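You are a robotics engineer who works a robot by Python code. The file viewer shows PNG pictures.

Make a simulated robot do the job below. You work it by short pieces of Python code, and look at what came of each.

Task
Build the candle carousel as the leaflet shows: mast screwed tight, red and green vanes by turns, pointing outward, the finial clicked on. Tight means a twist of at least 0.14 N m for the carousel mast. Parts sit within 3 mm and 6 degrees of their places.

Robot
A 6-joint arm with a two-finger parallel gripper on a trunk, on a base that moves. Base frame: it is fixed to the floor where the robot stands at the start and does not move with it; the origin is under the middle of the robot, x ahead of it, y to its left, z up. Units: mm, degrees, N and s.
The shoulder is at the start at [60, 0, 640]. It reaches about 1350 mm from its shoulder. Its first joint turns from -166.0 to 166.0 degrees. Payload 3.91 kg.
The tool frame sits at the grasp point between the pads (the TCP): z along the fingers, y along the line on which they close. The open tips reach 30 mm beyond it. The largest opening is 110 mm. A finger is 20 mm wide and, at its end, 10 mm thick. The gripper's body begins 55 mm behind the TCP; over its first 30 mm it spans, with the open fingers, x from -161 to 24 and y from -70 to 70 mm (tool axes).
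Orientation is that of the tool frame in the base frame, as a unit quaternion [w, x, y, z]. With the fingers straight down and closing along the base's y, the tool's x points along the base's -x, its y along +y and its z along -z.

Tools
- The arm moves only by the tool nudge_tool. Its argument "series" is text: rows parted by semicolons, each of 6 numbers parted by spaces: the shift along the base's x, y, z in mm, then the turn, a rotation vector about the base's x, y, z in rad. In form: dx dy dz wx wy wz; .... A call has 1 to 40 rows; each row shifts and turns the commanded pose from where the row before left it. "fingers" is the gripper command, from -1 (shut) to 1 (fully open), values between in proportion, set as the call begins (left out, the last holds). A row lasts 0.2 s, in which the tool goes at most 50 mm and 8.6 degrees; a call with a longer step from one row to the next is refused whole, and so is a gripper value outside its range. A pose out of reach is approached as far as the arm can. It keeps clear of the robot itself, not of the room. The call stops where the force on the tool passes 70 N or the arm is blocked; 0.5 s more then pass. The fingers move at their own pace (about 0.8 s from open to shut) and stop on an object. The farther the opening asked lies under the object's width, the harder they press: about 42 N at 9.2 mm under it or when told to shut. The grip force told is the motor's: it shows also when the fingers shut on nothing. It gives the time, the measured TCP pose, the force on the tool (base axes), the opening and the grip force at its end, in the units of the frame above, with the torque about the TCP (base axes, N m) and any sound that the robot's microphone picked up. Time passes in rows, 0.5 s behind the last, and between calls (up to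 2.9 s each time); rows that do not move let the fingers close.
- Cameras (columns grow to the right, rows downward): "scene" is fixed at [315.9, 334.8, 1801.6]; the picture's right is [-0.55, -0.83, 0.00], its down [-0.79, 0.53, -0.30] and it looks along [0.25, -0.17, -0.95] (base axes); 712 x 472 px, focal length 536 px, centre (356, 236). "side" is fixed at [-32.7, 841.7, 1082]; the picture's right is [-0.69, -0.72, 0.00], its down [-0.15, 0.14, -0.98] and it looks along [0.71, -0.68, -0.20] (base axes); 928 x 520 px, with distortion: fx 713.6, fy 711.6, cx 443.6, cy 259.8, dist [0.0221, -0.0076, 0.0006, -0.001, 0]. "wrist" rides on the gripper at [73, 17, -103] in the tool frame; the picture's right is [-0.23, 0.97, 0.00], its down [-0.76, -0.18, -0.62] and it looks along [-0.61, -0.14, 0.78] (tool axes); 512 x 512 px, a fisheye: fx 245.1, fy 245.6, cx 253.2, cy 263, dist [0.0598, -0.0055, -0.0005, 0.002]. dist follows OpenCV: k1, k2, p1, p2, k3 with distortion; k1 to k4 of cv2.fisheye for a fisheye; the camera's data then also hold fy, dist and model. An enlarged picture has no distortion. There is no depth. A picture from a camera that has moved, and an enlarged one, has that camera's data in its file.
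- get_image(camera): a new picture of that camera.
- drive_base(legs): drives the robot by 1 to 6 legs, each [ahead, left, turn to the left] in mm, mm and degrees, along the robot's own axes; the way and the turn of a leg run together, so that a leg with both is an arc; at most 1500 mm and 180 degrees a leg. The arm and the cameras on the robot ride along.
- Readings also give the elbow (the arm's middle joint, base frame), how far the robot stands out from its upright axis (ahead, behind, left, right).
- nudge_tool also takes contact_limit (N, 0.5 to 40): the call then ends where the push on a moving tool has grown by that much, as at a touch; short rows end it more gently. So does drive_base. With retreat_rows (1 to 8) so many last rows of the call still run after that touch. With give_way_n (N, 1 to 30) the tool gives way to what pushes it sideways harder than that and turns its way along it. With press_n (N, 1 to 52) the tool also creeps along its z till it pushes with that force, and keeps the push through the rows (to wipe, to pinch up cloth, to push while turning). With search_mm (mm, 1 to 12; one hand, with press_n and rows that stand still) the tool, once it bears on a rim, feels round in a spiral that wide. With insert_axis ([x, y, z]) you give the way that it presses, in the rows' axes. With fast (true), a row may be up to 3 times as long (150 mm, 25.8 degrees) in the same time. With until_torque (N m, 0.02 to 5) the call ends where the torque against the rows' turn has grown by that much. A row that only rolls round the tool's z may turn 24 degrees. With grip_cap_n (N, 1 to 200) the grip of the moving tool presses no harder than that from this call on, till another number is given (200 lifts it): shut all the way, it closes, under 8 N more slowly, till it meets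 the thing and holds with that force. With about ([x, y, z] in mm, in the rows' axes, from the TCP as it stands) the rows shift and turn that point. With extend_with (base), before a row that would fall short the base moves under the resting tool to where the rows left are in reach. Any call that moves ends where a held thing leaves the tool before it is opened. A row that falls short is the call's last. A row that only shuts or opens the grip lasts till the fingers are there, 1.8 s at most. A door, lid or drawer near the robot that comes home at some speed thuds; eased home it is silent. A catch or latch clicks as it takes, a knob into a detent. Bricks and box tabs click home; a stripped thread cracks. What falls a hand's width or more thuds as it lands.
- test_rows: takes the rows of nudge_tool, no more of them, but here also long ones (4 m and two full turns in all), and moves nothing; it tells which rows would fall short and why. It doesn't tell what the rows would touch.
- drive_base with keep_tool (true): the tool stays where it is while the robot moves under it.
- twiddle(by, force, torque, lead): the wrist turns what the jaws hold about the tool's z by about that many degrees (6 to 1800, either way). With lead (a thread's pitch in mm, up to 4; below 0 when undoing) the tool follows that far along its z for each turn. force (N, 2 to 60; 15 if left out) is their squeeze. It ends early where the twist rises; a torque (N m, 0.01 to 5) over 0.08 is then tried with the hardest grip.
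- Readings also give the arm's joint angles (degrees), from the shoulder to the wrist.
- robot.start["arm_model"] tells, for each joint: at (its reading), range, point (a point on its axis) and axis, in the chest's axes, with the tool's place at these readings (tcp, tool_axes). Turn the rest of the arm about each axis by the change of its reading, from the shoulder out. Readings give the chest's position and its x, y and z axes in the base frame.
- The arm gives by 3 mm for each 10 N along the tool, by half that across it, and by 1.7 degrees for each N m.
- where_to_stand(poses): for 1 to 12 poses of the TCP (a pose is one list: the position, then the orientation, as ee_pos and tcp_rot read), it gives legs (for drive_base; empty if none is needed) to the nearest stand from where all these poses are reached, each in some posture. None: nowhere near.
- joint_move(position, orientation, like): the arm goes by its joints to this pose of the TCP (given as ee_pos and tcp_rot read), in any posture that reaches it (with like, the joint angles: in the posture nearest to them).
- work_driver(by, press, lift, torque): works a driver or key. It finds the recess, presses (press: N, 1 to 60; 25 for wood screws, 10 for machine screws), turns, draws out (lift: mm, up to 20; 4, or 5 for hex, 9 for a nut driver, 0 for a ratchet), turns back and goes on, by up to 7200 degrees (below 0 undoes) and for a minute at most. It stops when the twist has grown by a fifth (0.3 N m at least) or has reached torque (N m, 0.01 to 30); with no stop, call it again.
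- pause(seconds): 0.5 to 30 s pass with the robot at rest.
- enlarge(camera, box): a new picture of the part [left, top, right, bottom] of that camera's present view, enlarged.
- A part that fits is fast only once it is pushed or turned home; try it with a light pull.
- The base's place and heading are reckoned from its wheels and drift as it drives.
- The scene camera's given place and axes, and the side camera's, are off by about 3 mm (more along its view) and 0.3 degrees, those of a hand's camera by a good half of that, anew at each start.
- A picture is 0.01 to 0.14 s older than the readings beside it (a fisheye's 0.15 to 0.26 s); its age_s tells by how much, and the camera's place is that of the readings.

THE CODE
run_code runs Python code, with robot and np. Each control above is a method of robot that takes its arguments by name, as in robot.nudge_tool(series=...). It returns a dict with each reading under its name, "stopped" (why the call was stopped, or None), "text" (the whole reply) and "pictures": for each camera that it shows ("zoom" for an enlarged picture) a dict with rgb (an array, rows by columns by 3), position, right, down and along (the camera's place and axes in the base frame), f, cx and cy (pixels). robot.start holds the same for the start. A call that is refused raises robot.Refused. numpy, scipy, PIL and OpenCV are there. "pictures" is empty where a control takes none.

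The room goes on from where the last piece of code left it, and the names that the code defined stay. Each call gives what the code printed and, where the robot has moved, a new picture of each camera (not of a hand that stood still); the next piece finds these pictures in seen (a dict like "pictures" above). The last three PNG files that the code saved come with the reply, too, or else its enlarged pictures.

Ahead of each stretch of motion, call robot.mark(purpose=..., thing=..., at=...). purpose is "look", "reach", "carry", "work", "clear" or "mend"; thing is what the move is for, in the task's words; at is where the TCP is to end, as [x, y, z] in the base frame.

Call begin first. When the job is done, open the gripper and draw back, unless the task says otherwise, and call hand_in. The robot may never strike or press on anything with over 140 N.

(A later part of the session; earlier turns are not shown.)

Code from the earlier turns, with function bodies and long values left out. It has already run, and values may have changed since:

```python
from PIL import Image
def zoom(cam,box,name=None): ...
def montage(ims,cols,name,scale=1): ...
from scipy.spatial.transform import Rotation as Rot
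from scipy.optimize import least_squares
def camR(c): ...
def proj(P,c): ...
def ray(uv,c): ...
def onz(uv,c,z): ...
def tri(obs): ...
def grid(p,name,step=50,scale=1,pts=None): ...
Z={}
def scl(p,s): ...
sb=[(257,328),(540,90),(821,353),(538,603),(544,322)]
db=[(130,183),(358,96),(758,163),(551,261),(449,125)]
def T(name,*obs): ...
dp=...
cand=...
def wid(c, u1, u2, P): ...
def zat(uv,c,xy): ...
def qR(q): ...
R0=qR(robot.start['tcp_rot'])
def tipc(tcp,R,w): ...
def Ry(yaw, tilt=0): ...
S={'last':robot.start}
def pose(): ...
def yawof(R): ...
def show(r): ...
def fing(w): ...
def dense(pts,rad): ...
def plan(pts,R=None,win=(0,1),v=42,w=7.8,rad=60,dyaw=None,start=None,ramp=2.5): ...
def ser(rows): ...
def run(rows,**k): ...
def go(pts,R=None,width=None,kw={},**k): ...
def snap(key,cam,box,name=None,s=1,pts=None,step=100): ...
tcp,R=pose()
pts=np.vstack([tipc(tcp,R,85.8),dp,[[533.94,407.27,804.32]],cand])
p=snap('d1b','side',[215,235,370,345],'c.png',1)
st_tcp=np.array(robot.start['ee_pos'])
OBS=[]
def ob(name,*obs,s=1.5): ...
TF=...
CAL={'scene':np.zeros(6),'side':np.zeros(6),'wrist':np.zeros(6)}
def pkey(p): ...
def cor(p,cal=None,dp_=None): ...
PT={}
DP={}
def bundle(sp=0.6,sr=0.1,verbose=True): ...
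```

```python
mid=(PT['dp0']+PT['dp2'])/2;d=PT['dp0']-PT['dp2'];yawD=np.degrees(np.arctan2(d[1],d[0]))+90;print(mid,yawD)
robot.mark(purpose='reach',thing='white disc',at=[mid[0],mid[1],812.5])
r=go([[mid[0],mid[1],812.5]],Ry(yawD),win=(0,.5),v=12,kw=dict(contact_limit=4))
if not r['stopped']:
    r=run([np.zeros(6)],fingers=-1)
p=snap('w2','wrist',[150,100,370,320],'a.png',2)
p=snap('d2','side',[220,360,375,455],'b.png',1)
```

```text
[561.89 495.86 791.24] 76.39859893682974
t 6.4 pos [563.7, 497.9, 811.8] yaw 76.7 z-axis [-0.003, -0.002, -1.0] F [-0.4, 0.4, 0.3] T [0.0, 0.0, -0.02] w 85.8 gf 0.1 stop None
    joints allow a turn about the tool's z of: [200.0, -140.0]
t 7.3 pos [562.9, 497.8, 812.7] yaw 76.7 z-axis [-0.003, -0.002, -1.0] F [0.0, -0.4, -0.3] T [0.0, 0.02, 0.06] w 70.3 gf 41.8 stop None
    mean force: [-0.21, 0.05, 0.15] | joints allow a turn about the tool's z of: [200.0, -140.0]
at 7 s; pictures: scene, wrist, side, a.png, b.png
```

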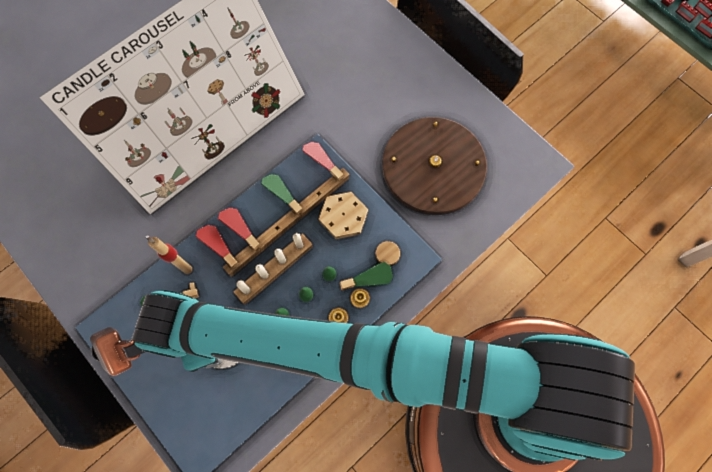

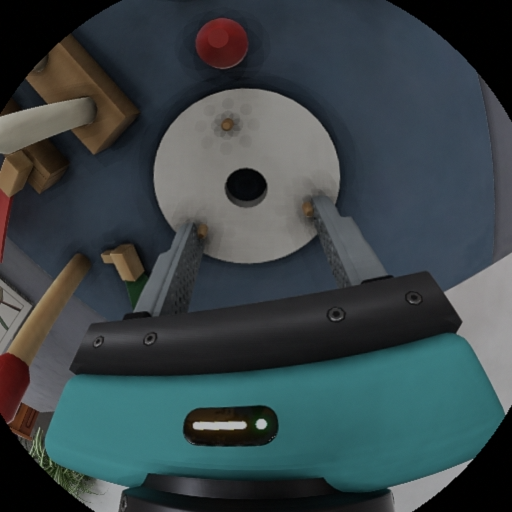

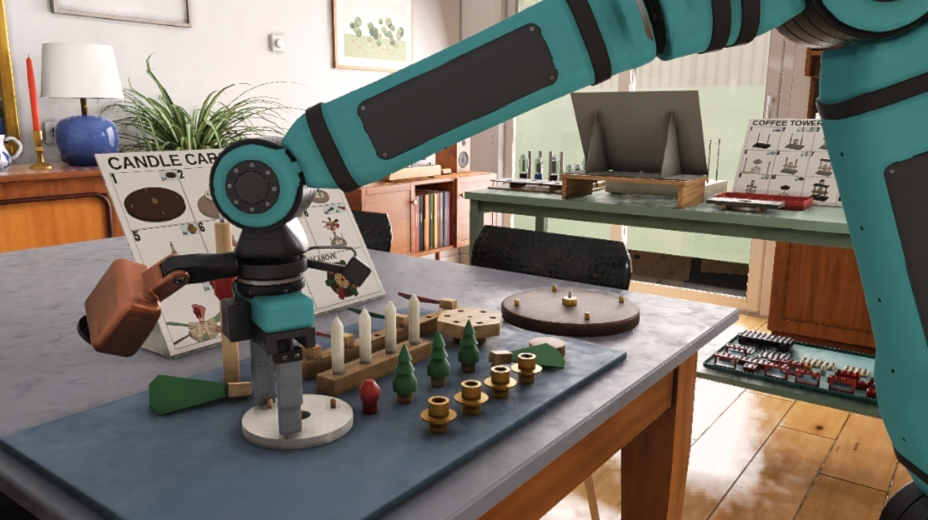

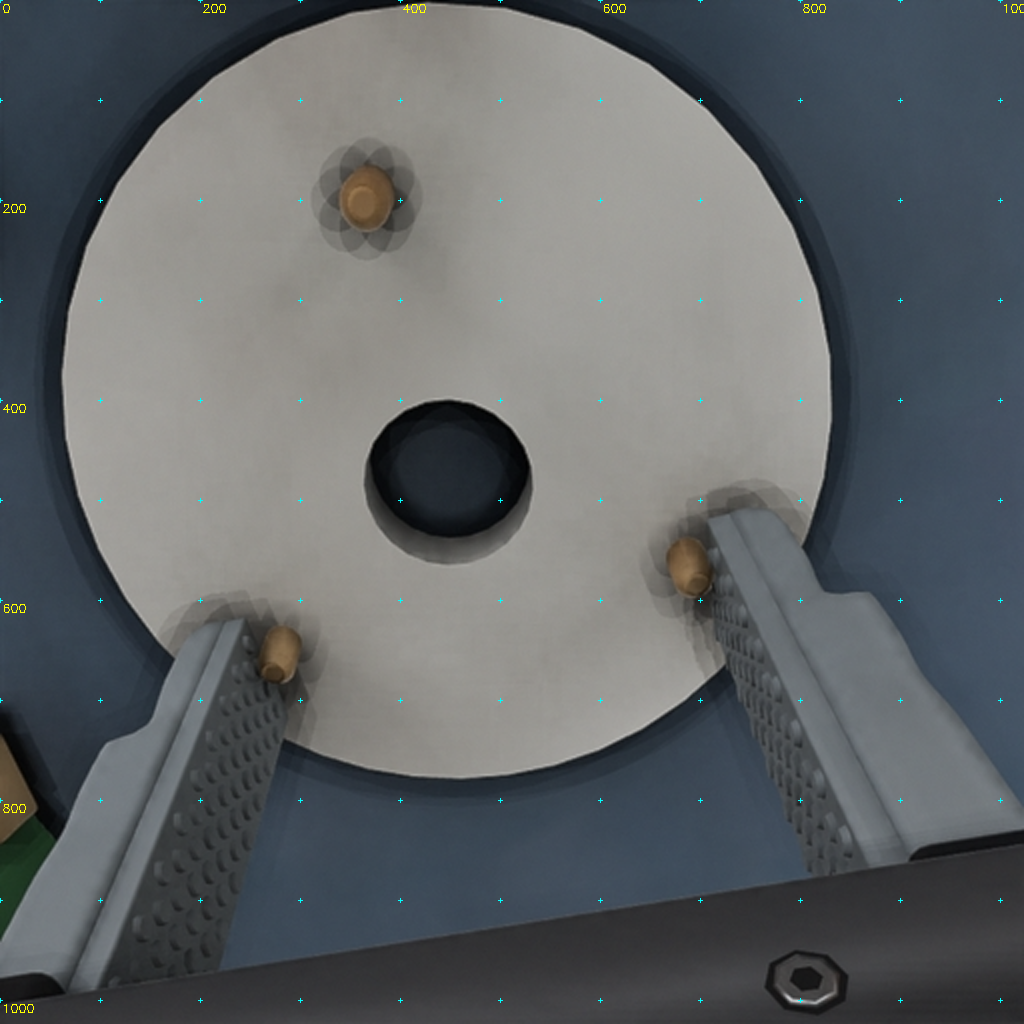

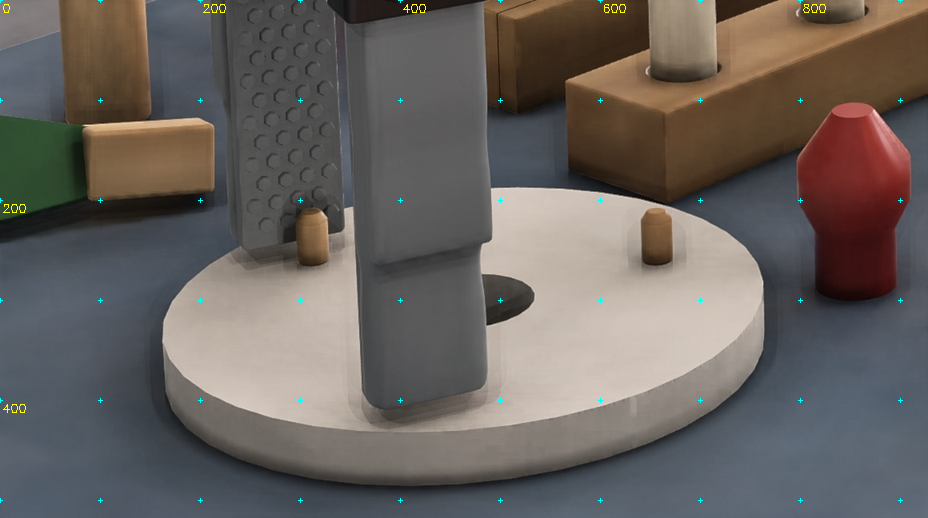

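```python
BC=np.mean([PT['b%d'%i] for i in range(4)],0);print(BC)
tcp,R=pose()
dc=np.mean([PT['dp%d'%i] for i in range(3)],0);off=R.inv().apply(dc-tcp);off[1]=0;print(off)
Rt=Ry(-51.4);tg=BC-Rt.apply(off);tg[2]=839
robot.mark(purpose='carry',thing='white disc',at=[tg[0],tg[1],823.5])
r=go([[tcp[0],tcp[1],955],[tg[0],tg[1],955],tg],Rt,win=(0.17,0.85),rad=80,v=40)
print(tg)
p=snap('w3','wrist',[150,80,350,280],'a.png',2)
p=snap('d3','side',[495,255,650,345],'b.png',1)
p=snap('s3','scene',[375,120,495,200],'c.png',1.5)
```

```text
[625.83 -72.29 791.74]
[20.99  0.   21.61]
t 13.4 pos [638.2, -90.6, 838.1] yaw -51.5 z-axis [-0.002, -0.008, -1.0] F [0.4, 0.1, -1.1] T [-0.01, -0.02, 0.01] w 70.3 gf 42.3 stop None
    joints allow a turn about the tool's z of: [130.0, -210.0]
[638.93 -88.69 839.  ]
at 13 s; pictures: scene, wrist, side, a.png, b.png, c.png
```

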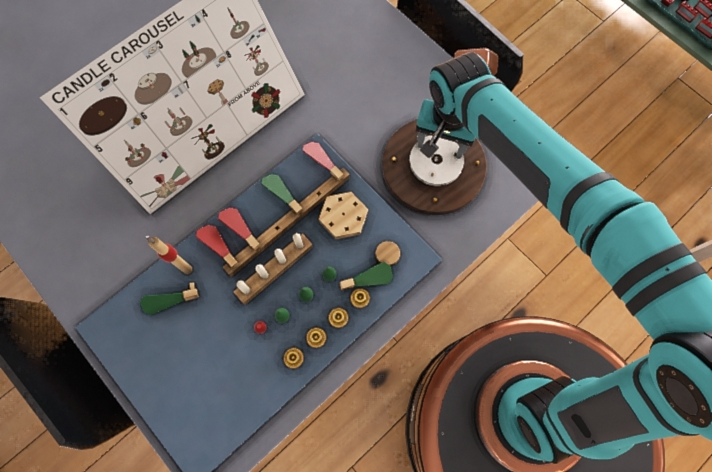

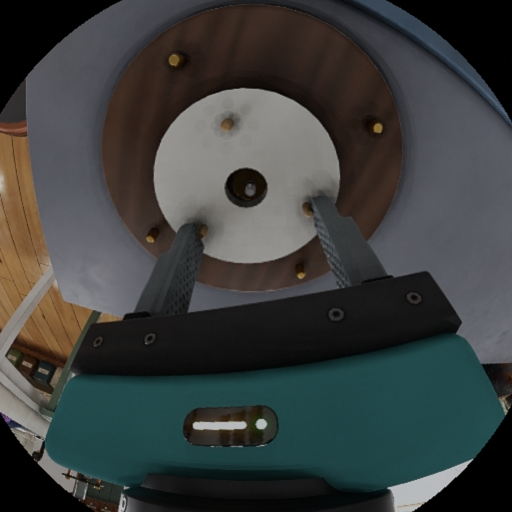

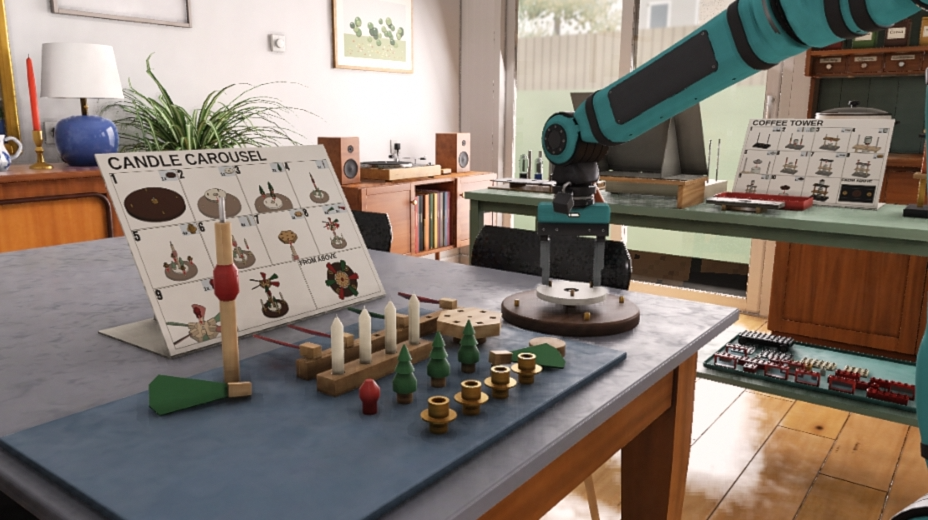

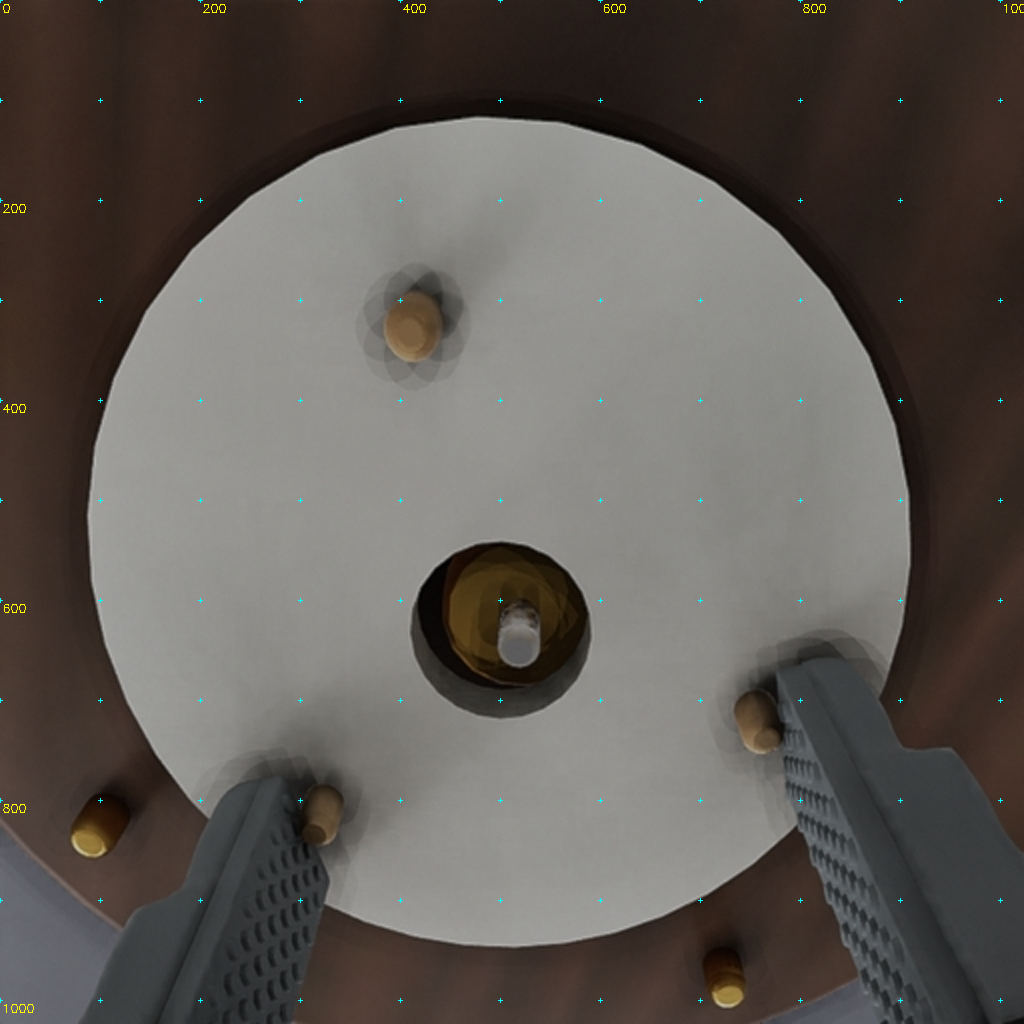

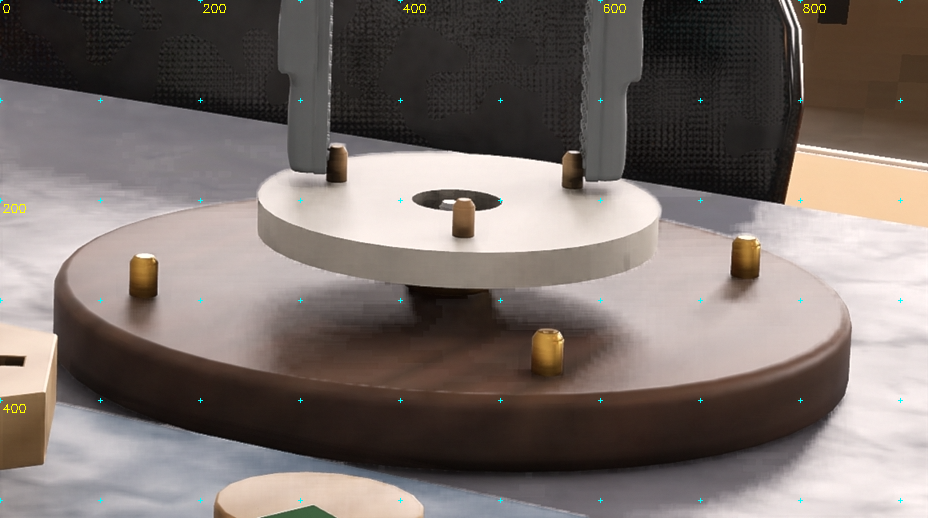

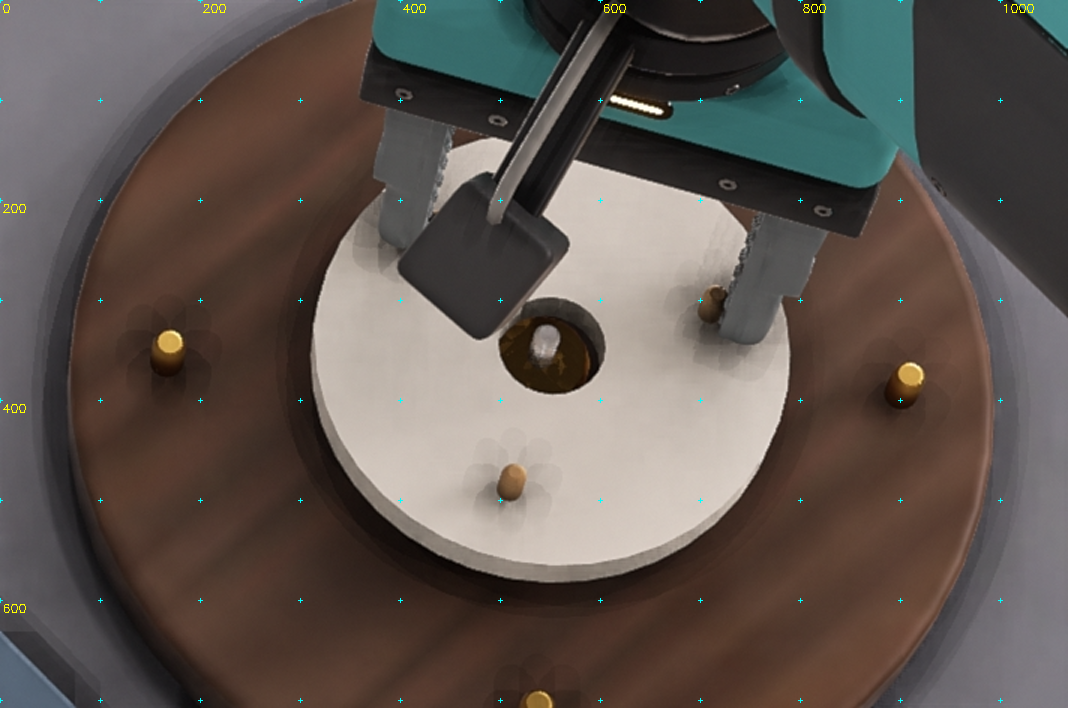

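```python
p=snap('w3b','wrist',[140,20,410,160],'a.png',2)
ob('b2',('w3',(89,843)));ob('b1',('w3',(729,994)));ob('b4',('w3',(519,649)),('s3',(547,335)))
ob('b0',('s3',(170,341)),('d3',(144,257)));ob('b2',('s3',(911,374)),('d3',(746,238)));ob('b3',('d3',(548,332)))
ob('T:b2:1:1',('s3',(403,93)));ob('T:b1:1:1',('s3',(497,120)));ob('T:b1:1:-1',('s3',(727,184)));ob('T:b2:1:-1',('s3',(822,210)))
ob('e0',('w3',(410,333)),('d3',(463,200)),('s3',(513,472)));ob('e1',('w3',(316,833)),('d3',(573,152)),('s3',(716,293)));ob('e2',('w3',(767,738)),('d3',(337,145)))
ob('T:tc:1:-1',('w2',(243,619)),s=3);ob('T:tc:1:1',('w2',(709,517)),s=3)
bundle()
BC=np.mean([PT['b%d'%i] for i in range(4)],0);E=np.array([PT['e%d'%i] for i in range(3)]);print(BC,PT['b4'],E,E.mean(0))
```

```text
{'scene': array([ 4.29,  1.05, -3.98, -0.06,  0.1 , -0.15]), 'side': array([ 2.13, -1.09, -0.52, -0.05, -0.03,  0.16]), 'wrist': array([-0.33, -0.99,  2.13,  0.11, -0.07, -0.02])}
{(np.float64(308.2), np.float64(509.0), np.float64(1047.9)): array([ 0.11, -0.43,  0.32, -0.02, -0.24,  0.  ]), (np.float64(560.5), np.float64(494.9), np.float64(846.2)): array([ 0.42,  0.46, -0.73,  0.01,  0.09,  0.04]), (np.float64(562.9), np.float64(497.8), np.float64(812.7)): array([-0., -0.,  0.,  0.,  0., -0.]), (np.float64(638.2), np.float64(-90.6), np.float64(838.1)): array([-0.27,  0.19,  0.25, -0.03,  0.14, -0.05])}
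{'b1': array([ 24.31,  25.09, -64.03]), 'b2': array([ 24.18,  45.86, -64.  ]), 'fs': array([  5.46,  15.32, -48.6 ]), 'tc': array([ 8.44,  1.13, 28.82]), 'ti': array([ 0.  ,  1.61, 30.11]), 'to': array([ 0.  ,  9.02, 30.01])}
rms 0.4867037392587746
  big T:tc:1:-1 w2 [ 5.58 -3.99]
[627.95 -74.61 790.08] [627.92 -74.35 803.12] [[ 600.84  -43.12  814.16]
 [ 610.95 -108.08  814.99]
 [ 662.04  -66.72  815.  ]] [624.61 -72.64 814.72]
at 13 s; pictures: a.png
```

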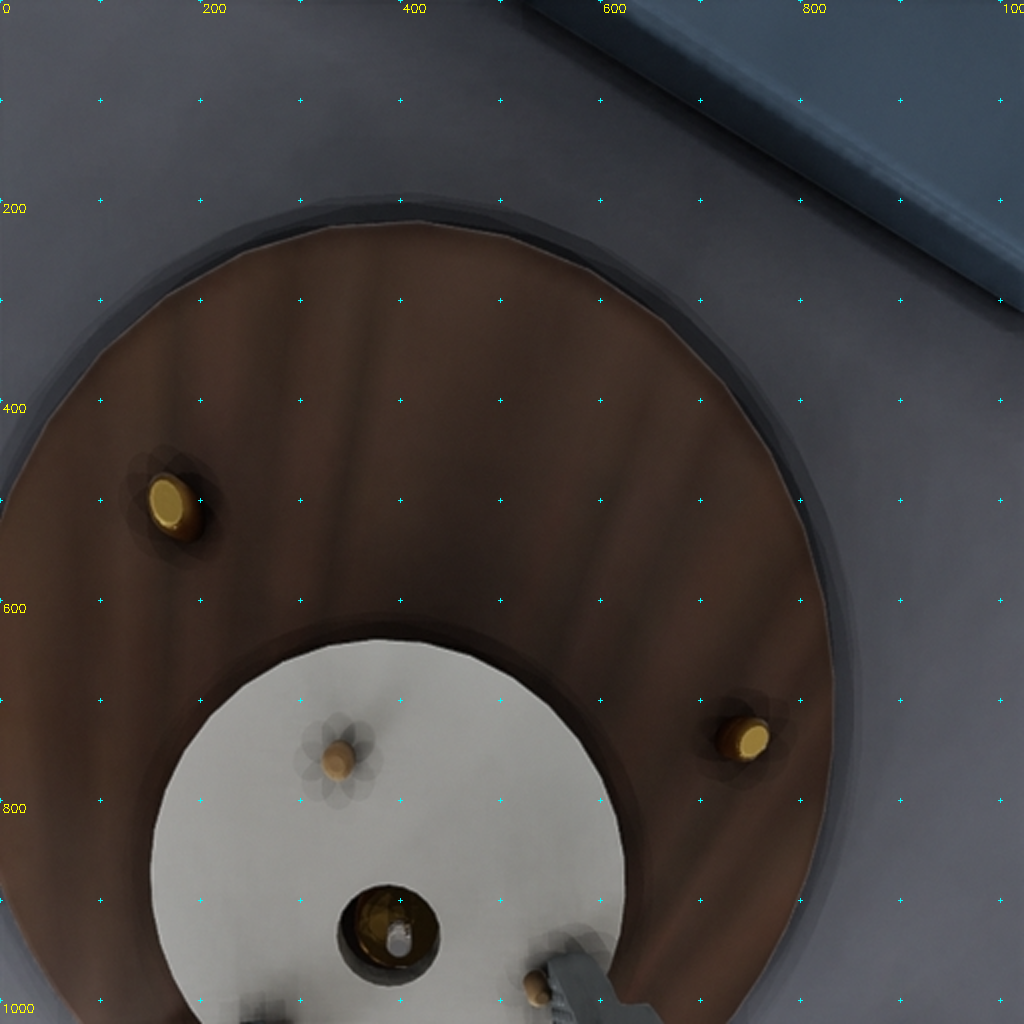

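```python
ob('b3',('w3b',(166,503)));ob('b0',('w3b',(754,740)))
bundle(verbose=False)
BC=np.mean([PT['b%d'%i] for i in range(4)],0);E=np.array([PT['e%d'%i] for i in range(3)])
n=np.cross(E[1]-E[0],E[2]-E[0]);n/=np.linalg.norm(n);hb=E.mean(0)-20*n;print(BC,n,hb)
d=BC-hb;d[2]=-3;print(d)
r=run([np.r_[d/2,0,0,0]]*2+[np.zeros(6)])
p=snap('w4','wrist',[150,80,350,280],'a.png',2)
p=snap('d4','side',[495,255,650,345],'b.png',1)
```

```text
[627.87 -74.35 790.49] [-0.01  0.01  1.  ] [624.75 -72.76 795.05]
[ 3.12 -1.59 -3.  ]
t 14.3 pos [642.6, -91.6, 835.7] yaw -51.5 z-axis [-0.002, -0.008, -1.0] F [-0.2, -0.3, 0.0] T [0.01, 0.0, -0.02] w 70.3 gf 42.3 stop None
    joints allow a turn about the tool's z of: [130.0, -210.0]
at 14 s; pictures: scene, wrist, side, a.png, b.png
```

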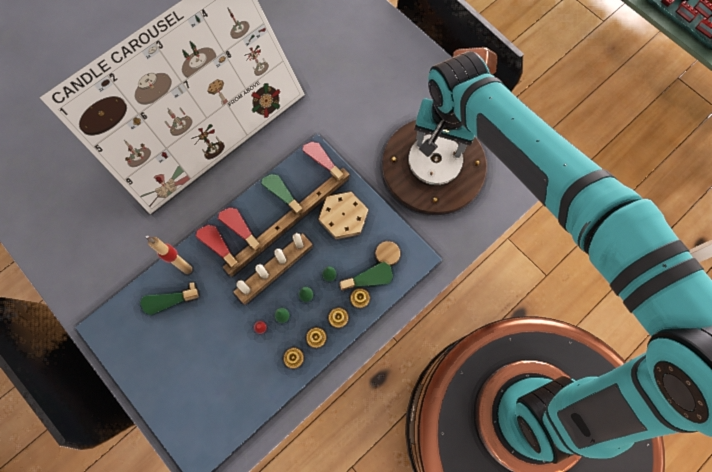

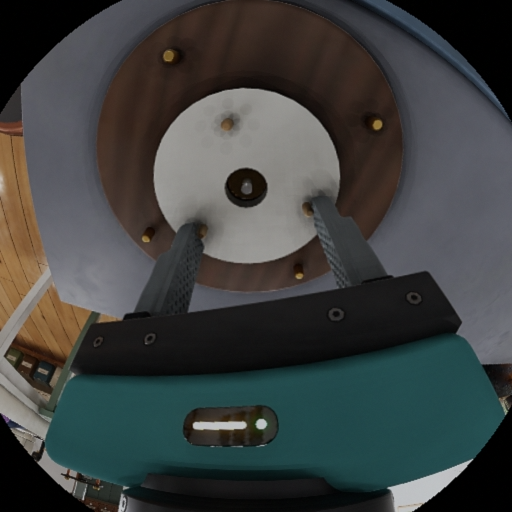

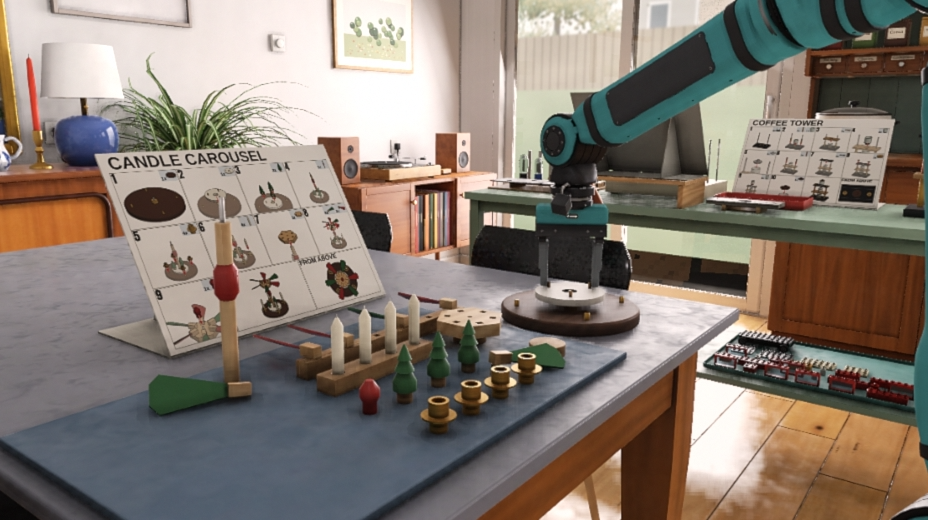

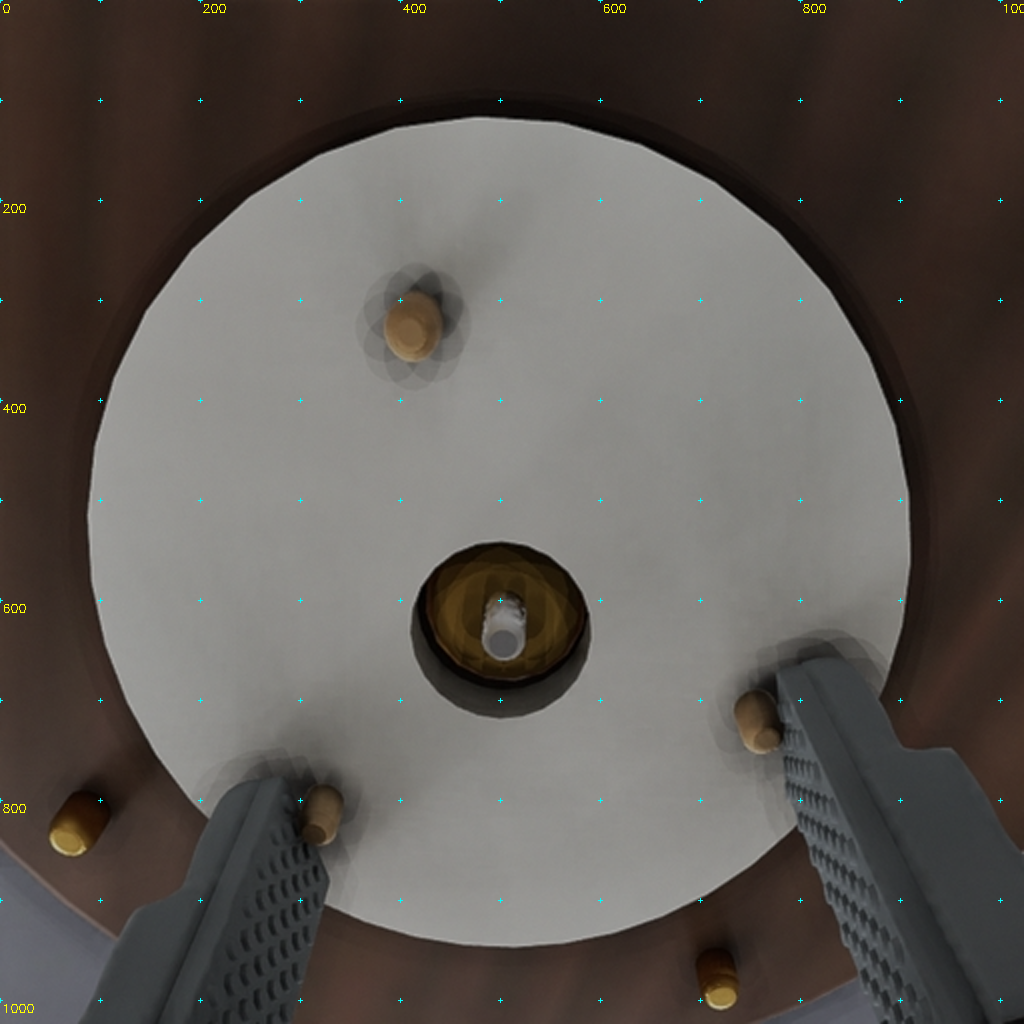

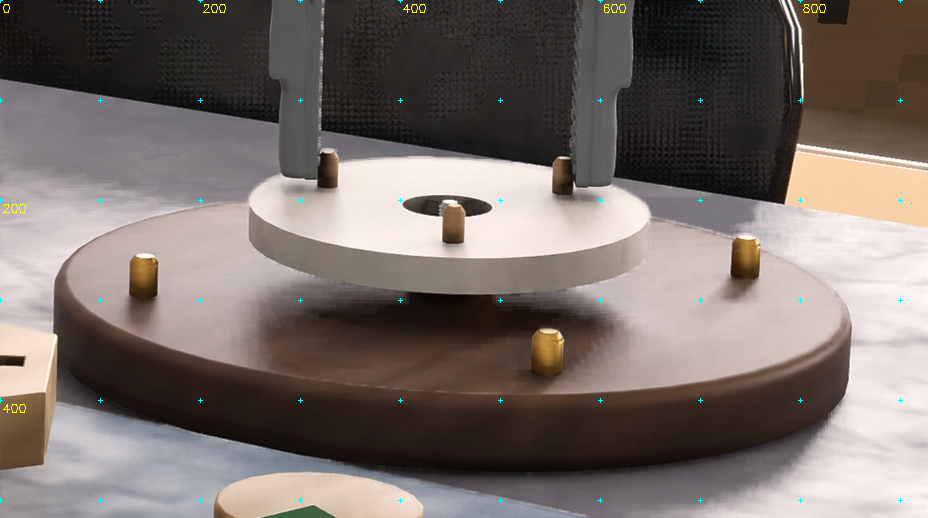

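```python
ob('b2',('w4',(68,842)));ob('b1',('w4',(721,996)));ob('b4',('w4',(503,645)))
ob('f0',('w4',(410,333)),('d4',(454,205)));ob('f1',('w4',(316,833)),('d4',(564,158)));ob('f2',('w4',(767,738)),('d4',(328,150)))
bundle()
BC=np.mean([PT['b%d'%i] for i in range(4)],0);E2=np.array([PT['f%d'%i] for i in range(3)]);E=np.array([PT['e%d'%i] for i in range(3)]);print(E2-E)
n=np.cross(E2[1]-E2[0],E2[2]-E2[0]);n/=np.linalg.norm(n);hb=E2.mean(0)-20*n;print(BC,PT['b4'],n,hb,BC-hb)
```

```text
{'scene': array([ 4.34,  0.9 , -4.82, -0.09,  0.11, -0.11]), 'side': array([ 2.42, -0.62, -0.7 , -0.1 , -0.  ,  0.14]), 'wrist': array([-0.31, -1.06,  2.05,  0.15, -0.05,  0.01])}
{(np.float64(308.2), np.float64(509.0), np.float64(1047.9)): array([ 0.06, -0.45,  0.33, -0.01, -0.26,  0.02]), (np.float64(560.5), np.float64(494.9), np.float64(846.2)): array([ 0.66,  0.46, -0.59,  0.01,  0.08,  0.06]), (np.float64(562.9), np.float64(497.8), np.float64(812.7)): array([-0.,  0., -0.,  0.,  0., -0.]), (np.float64(638.2), np.float64(-90.6), np.float64(838.1)): array([ 0.61, -0.39,  0.29, -0.06,  0.15, -0.02]), (np.float64(642.6), np.float64(-91.6), np.float64(835.7)): array([-1.26,  0.64, -0.14, -0.  ,  0.02, -0.03])}
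{'b1': array([ 24.34,  25.12, -64.05]), 'b2': array([ 24.21,  45.9 , -64.01]), 'fs': array([  5.46,  15.33, -48.59]), 'tc': array([ 8.47,  1.12, 28.78]), 'ti': array([ 0.  ,  1.65, 30.1 ]), 'to': array([ 0.  ,  9.02, 30.02])}
rms 0.49858528452075945
  big dp2 w0 [-0.23  2.73]
  big T:tc:1:-1 w2 [ 6.01 -4.19]
[[ 2.93 -0.52 -1.86]
 [ 2.9  -0.23 -2.16]
 [ 2.69 -0.38 -2.1 ]]
[628.73 -74.97 790.43] [628.84 -74.89 803.35] [-0.01  0.01  1.  ] [628.39 -73.67 792.98] [ 0.34 -1.29 -2.54]
at 14 s; pictures: none, as the robot has not moved
```

```python
r=run([[0.35,-1.3,-0.5,0,0,0],[0,0,-1.5,0,0,0],[0,0,-2,0,0,0],[0,0,-3,0,0,0],[0,0,-3,0,0,0],[0,0,-2,0,0,0],[0,0,-1.5,0,0,0],[0,0,-1.5,0,0,0]],contact_limit=5)
p=snap('w5','wrist',[150,80,350,280],'a.png',2)
p=snap('d5','side',[495,255,650,345],'b.png',1)
```

```text
t 16.4 pos [641.6, -92.2, 823.8] yaw -51.5 z-axis [-0.001, -0.006, -1.0] F [-3.1, 1.1, -2.4] T [-0.02, 0.07, 0.05] w 70.3 gf 41.8 stop stopped in row 8: the force on the tool changed by as much as was asked; the commanded pose now lies on the row's line, as far along as the tool got
    joints allow a turn about the tool's z of: [130.0, -210.0] | stopped in row 8: the force on the tool changed by as much as was asked; the commanded pose now lies on the row's line, as far along as the tool got
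at 16 s; pictures: scene, wrist, side, a.png, b.png
```

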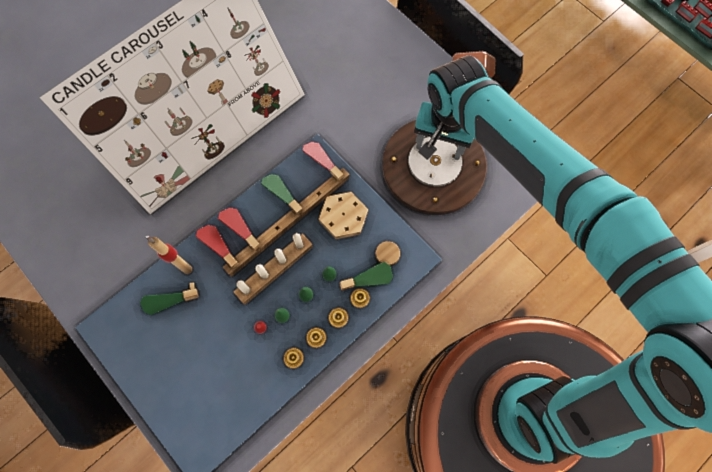

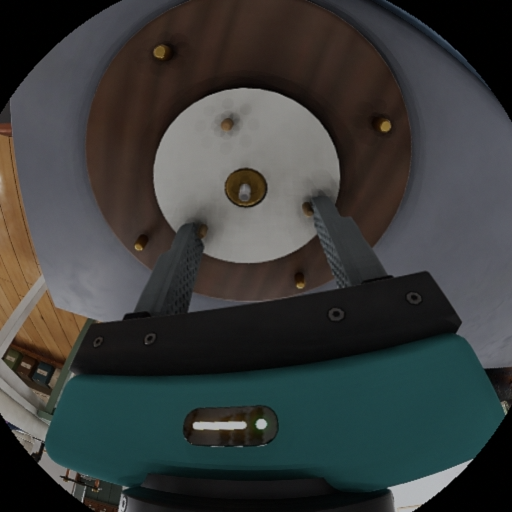

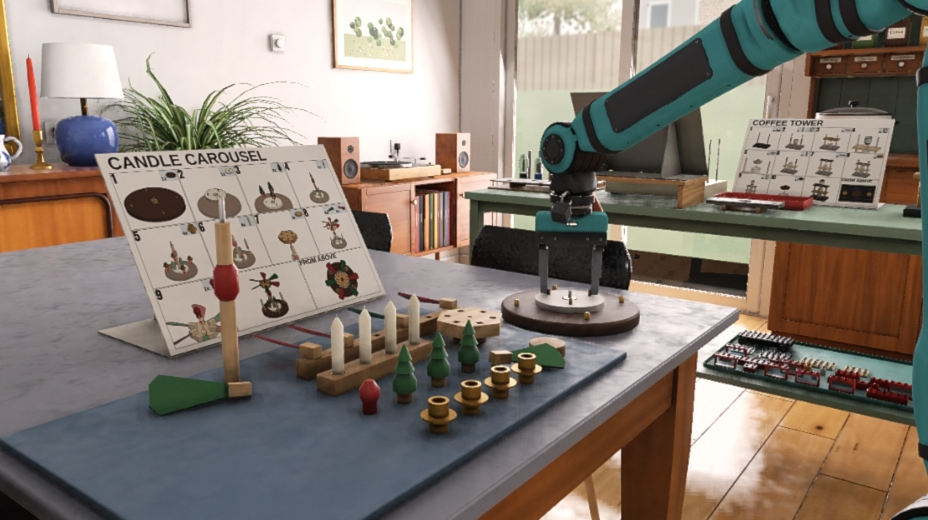

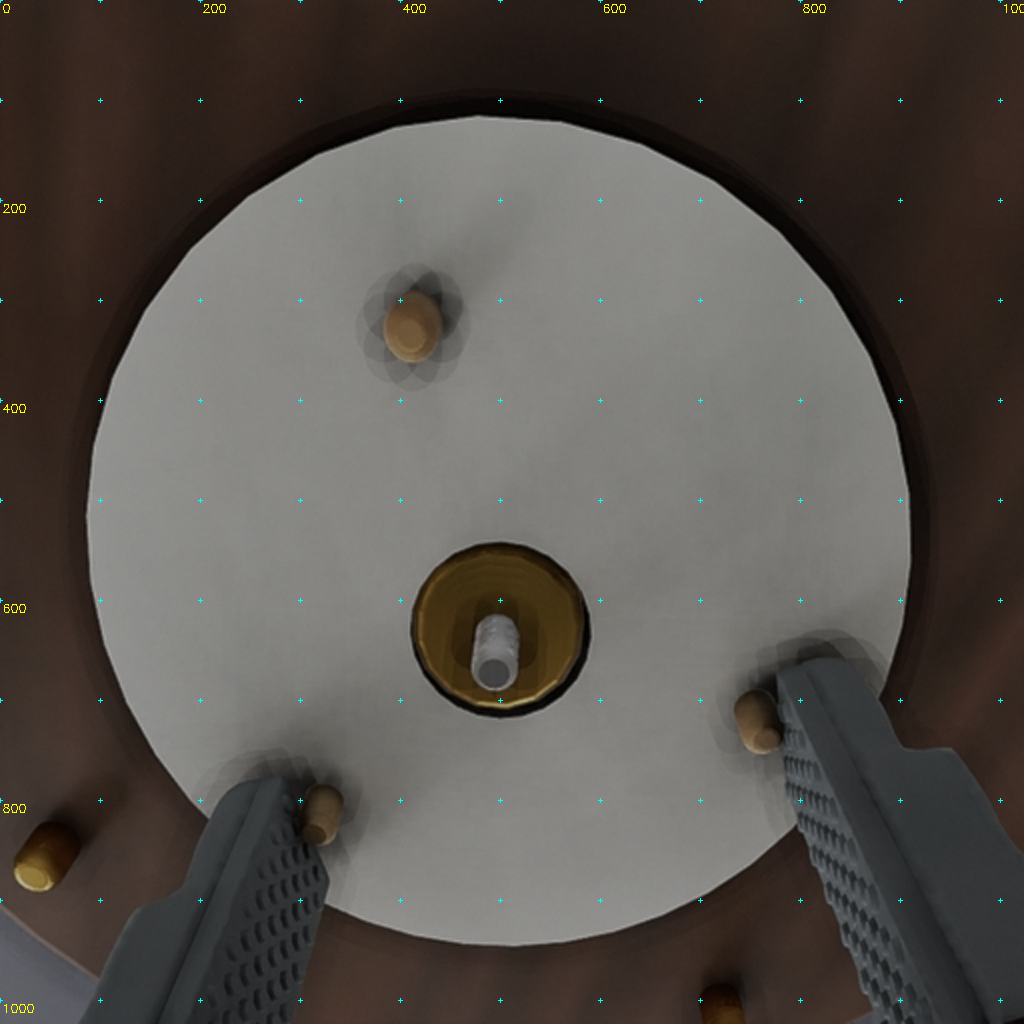

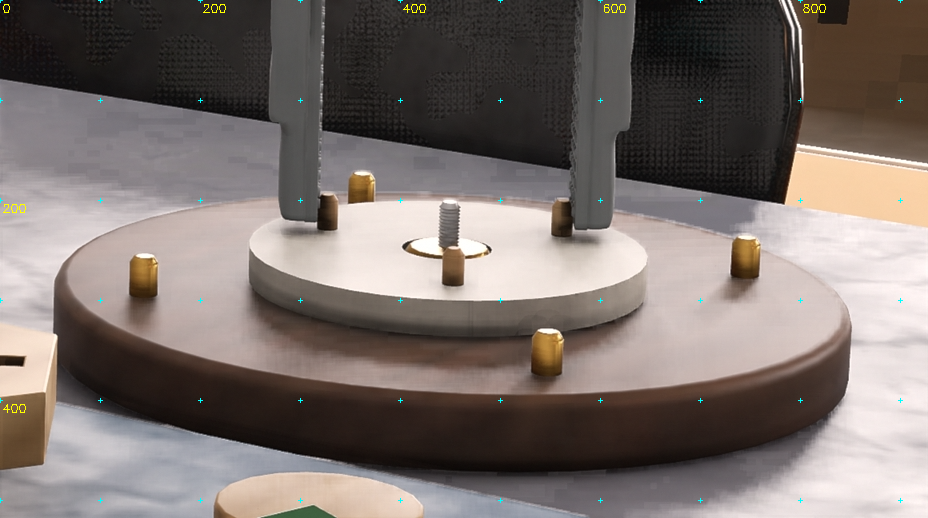

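```python
robot.mark(purpose='work',thing='white disc',at=[641.6,-92.2,822.5])
r=run([np.zeros(6)]*3,press_n=12)
p=snap('d6','side',[495,255,650,345],'b.png',1)
```

```text
t 17.2 pos [641.4, -92.4, 823.4] yaw -51.4 z-axis [0.001, -0.003, -1.0] F [-5.7, 0.3, 12.6] T [0.23, -0.04, 0.06] w 70.3 gf 42.3 stop None
    mean force: [-4.26, 0.56, 8.1] | joints allow a turn about the tool's z of: [130.0, -210.0]
at 17 s; pictures: scene, wrist, side, b.png
```

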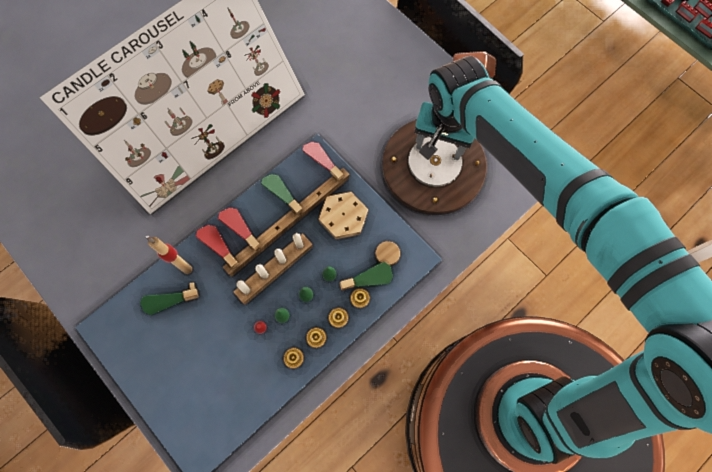

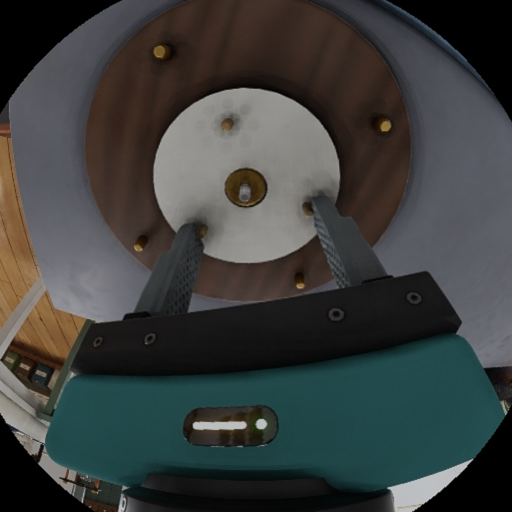

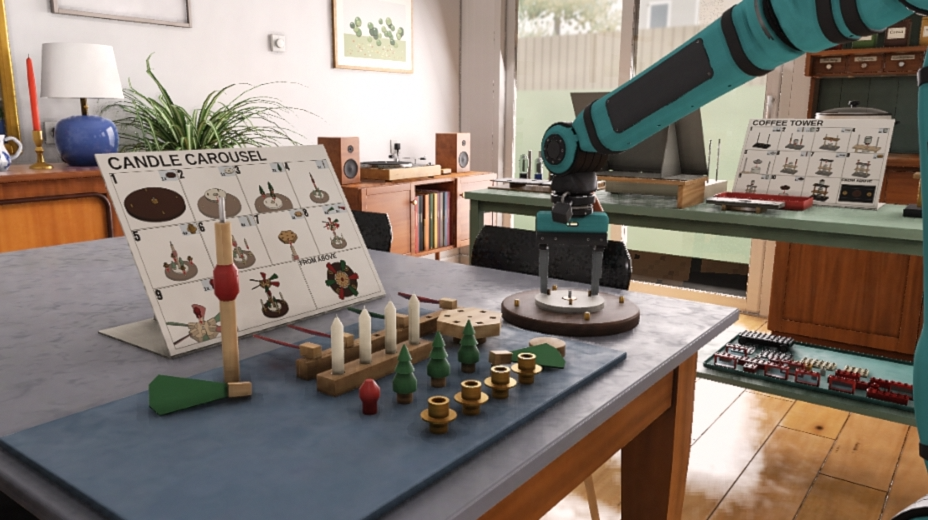

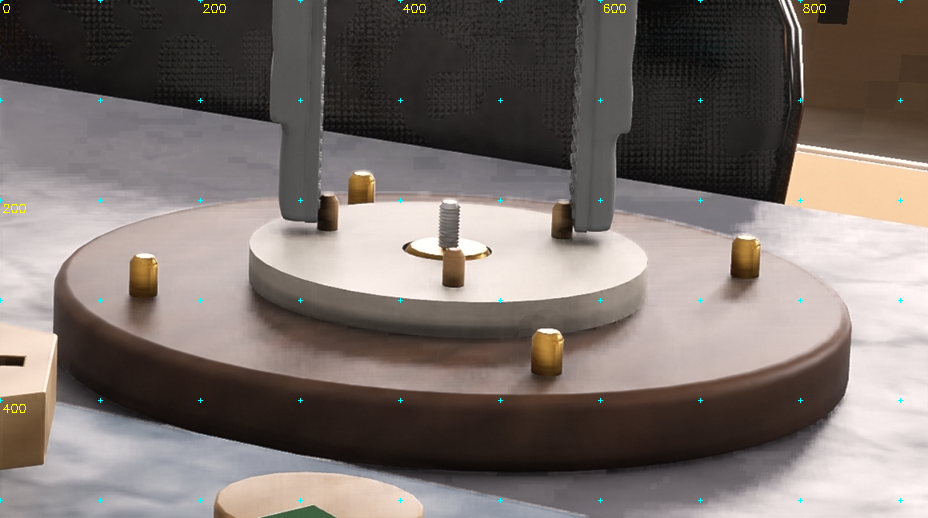

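```python
import time
def C(k): 
    p=Z[k];return cor(p,None,DP.get(pkey(p)))
for n in PT:
    if n[:2] in('tr','ho','ca','fi','ma','hu'):print(n,PT[n])
for uv in [(318,505),(423,473),(441,527),(335,560)]: print(onz(uv,C('s_v2'),801))
c=C('d_tree');t=PT['tree0']
print([zat(uv,c,t)[2].round(1) for uv in [(173,355),(172,311),(172,280),(171,232),(171,185)]])
print('puck',onz((737,247),C('s_v2'),789))
```

```text
cand0 [608.15 391.39 860.31]
cand1 [614.51 347.24 860.03]
cand2 [621.36 302.7  859.96]
cand3 [628.07 258.24 859.89]
fin [532.13 405.55 806.36]
hold0 [450.06 382.97 802.28]
hold1 [458.4  327.82 802.21]
hold2 [466.83 272.34 802.16]
hold3 [475.32 217.06 801.94]
hub [631.81 152.14 803.86]
mastsh [715.04 468.61 959.73]
masttip [714.79 468.44 988.54]
tree0 [529.82 358.9  835.64]
tree1 [538.58 299.95 835.77]
tree2 [547.44 240.83 835.44]
[519.54 232.42 801.  ]
[512.85 209.57 801.  ]
[500.72 212.94 801.  ]
[507.35 236.   801.  ]
[np.float64(770.4), np.float64(782.8), np.float64(791.5), np.float64(805.0), np.float64(818.1)]
puck [519.43 121.36 789.  ]
at 17 s; pictures: none, as the robot has not moved
```

```python
COMP=np.array([.15,.15,.3])
def cmdpose():
    p,R=pose();F=np.array(S['last']['force'],float)
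    if np.linalg.norm(F)>3: p=p-F*COMP
    return p,R
def release_rows(n=2):
    p,R=cmdpose();d=pose()[0]-p
    return [np.r_[d,0,0,0]]+[np.zeros(6)]*n
tcp,R=pose()
robot.mark(purpose='clear',thing='white disc',at=[tcp[0],tcp[1],850])
r=run(release_rows(1)+[[0,0,8,0,0,0],[0,0,20,0,0,0]],fingers=fing(84))
t=PT['tree2'];tg=np.array([t[0],t[1],811])
robot.mark(purpose='reach',thing='tree',at=tg.tolist())
tcp,R=pose()
r=go([[tcp[0]-5,tcp[1]+20,905],[tg[0],tg[1],905],tg],Ry(8.5),width=44,win=(0.05,0.7),rad=45)
print(tg)
p=snap('w7','wrist',[170,130,340,300],None,1)
q=snap('d7','side',[380,310,500,410],None,1)
montage([grid(p,None,100),grid(q,None,100)],2,'a.png')
```

```text
t 18.5 pos [641.2, -93.0, 849.7] yaw -51.4 z-axis [0.001, -0.003, -1.0] F [0.0, 0.1, -0.4] T [-0.03, 0.01, 0.0] w 84.1 gf 0.1 stop None
    joints allow a turn about the tool's z of: [130.0, -210.0]
t 22.7 pos [548.2, 239.5, 810.7] yaw 8.4 z-axis [-0.0, 0.002, -1.0] F [-0.8, 0.1, 0.2] T [-0.02, -0.01, -0.02] w 44.2 gf 0.2 stop None
    joints allow a turn about the tool's z of: [150.0, -190.0]
[547.44 240.83 811.  ]
at 23 s; pictures: scene, wrist, side, a.png
```

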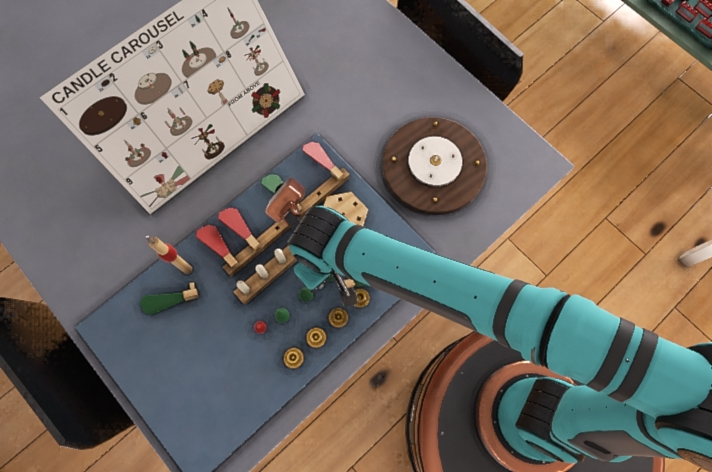

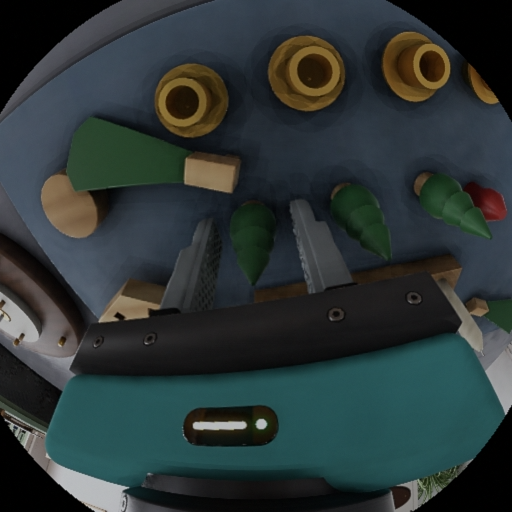

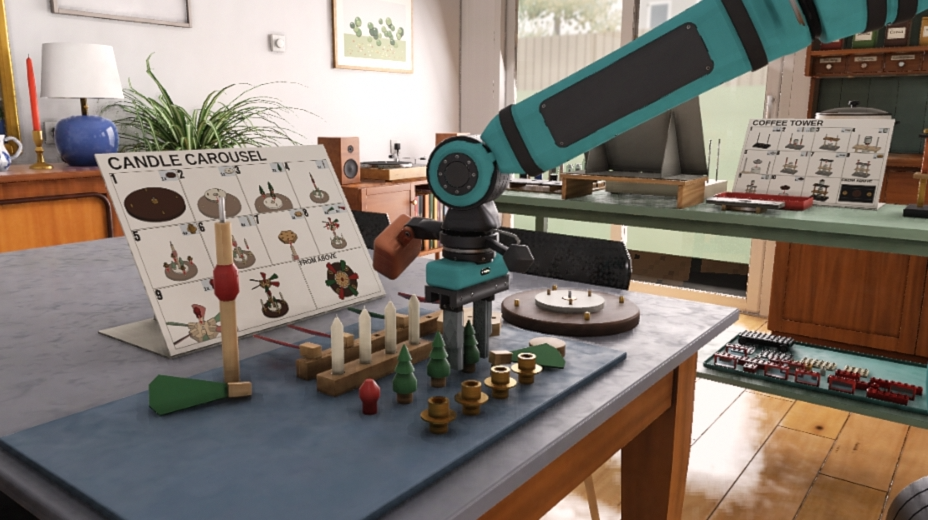

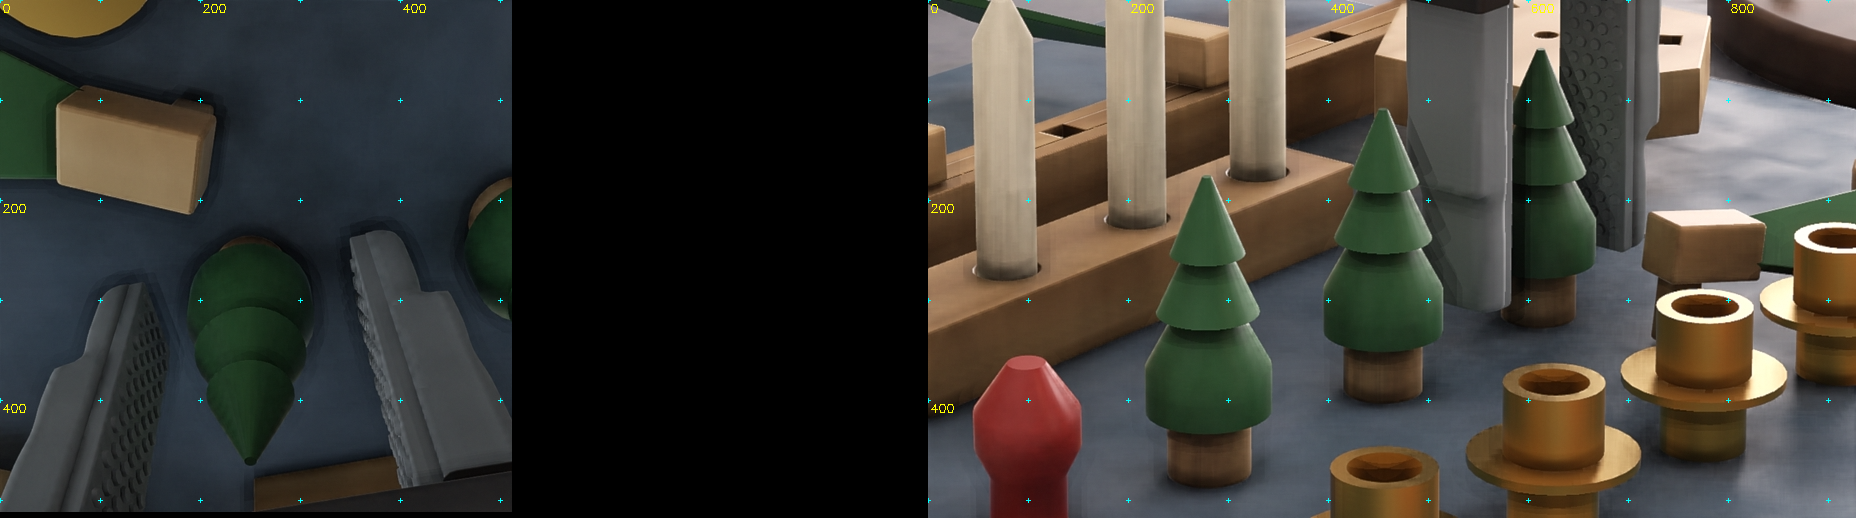

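```python
def hcat(ims,name):
    h=max(i.shape[0] for i in ims);Image.fromarray(np.hstack([np.pad(i,((0,h-i.shape[0]),(0,0),(0,0))) for i in ims])).save(name)
def vcat(ims,name):
    w=max(i.shape[1] for i in ims);Image.fromarray(np.vstack([np.pad(i,((0,0),(0,w-i.shape[1]),(0,0))) for i in ims])).save(name)
p=snap('w7b','wrist',[60,60,260,260],'a.png',2)
p=snap('w7c','wrist',[260,20,460,220],'b.png',2)
p=snap('s7','scene',[375,120,495,200],None,1.5)
q=snap('d7b','side',[495,255,650,345],None,1)
vcat([grid(p,None,100),grid(q,None,100)],'c.png')
```

```text
at 23 s; pictures: a.png, b.png, c.png
```

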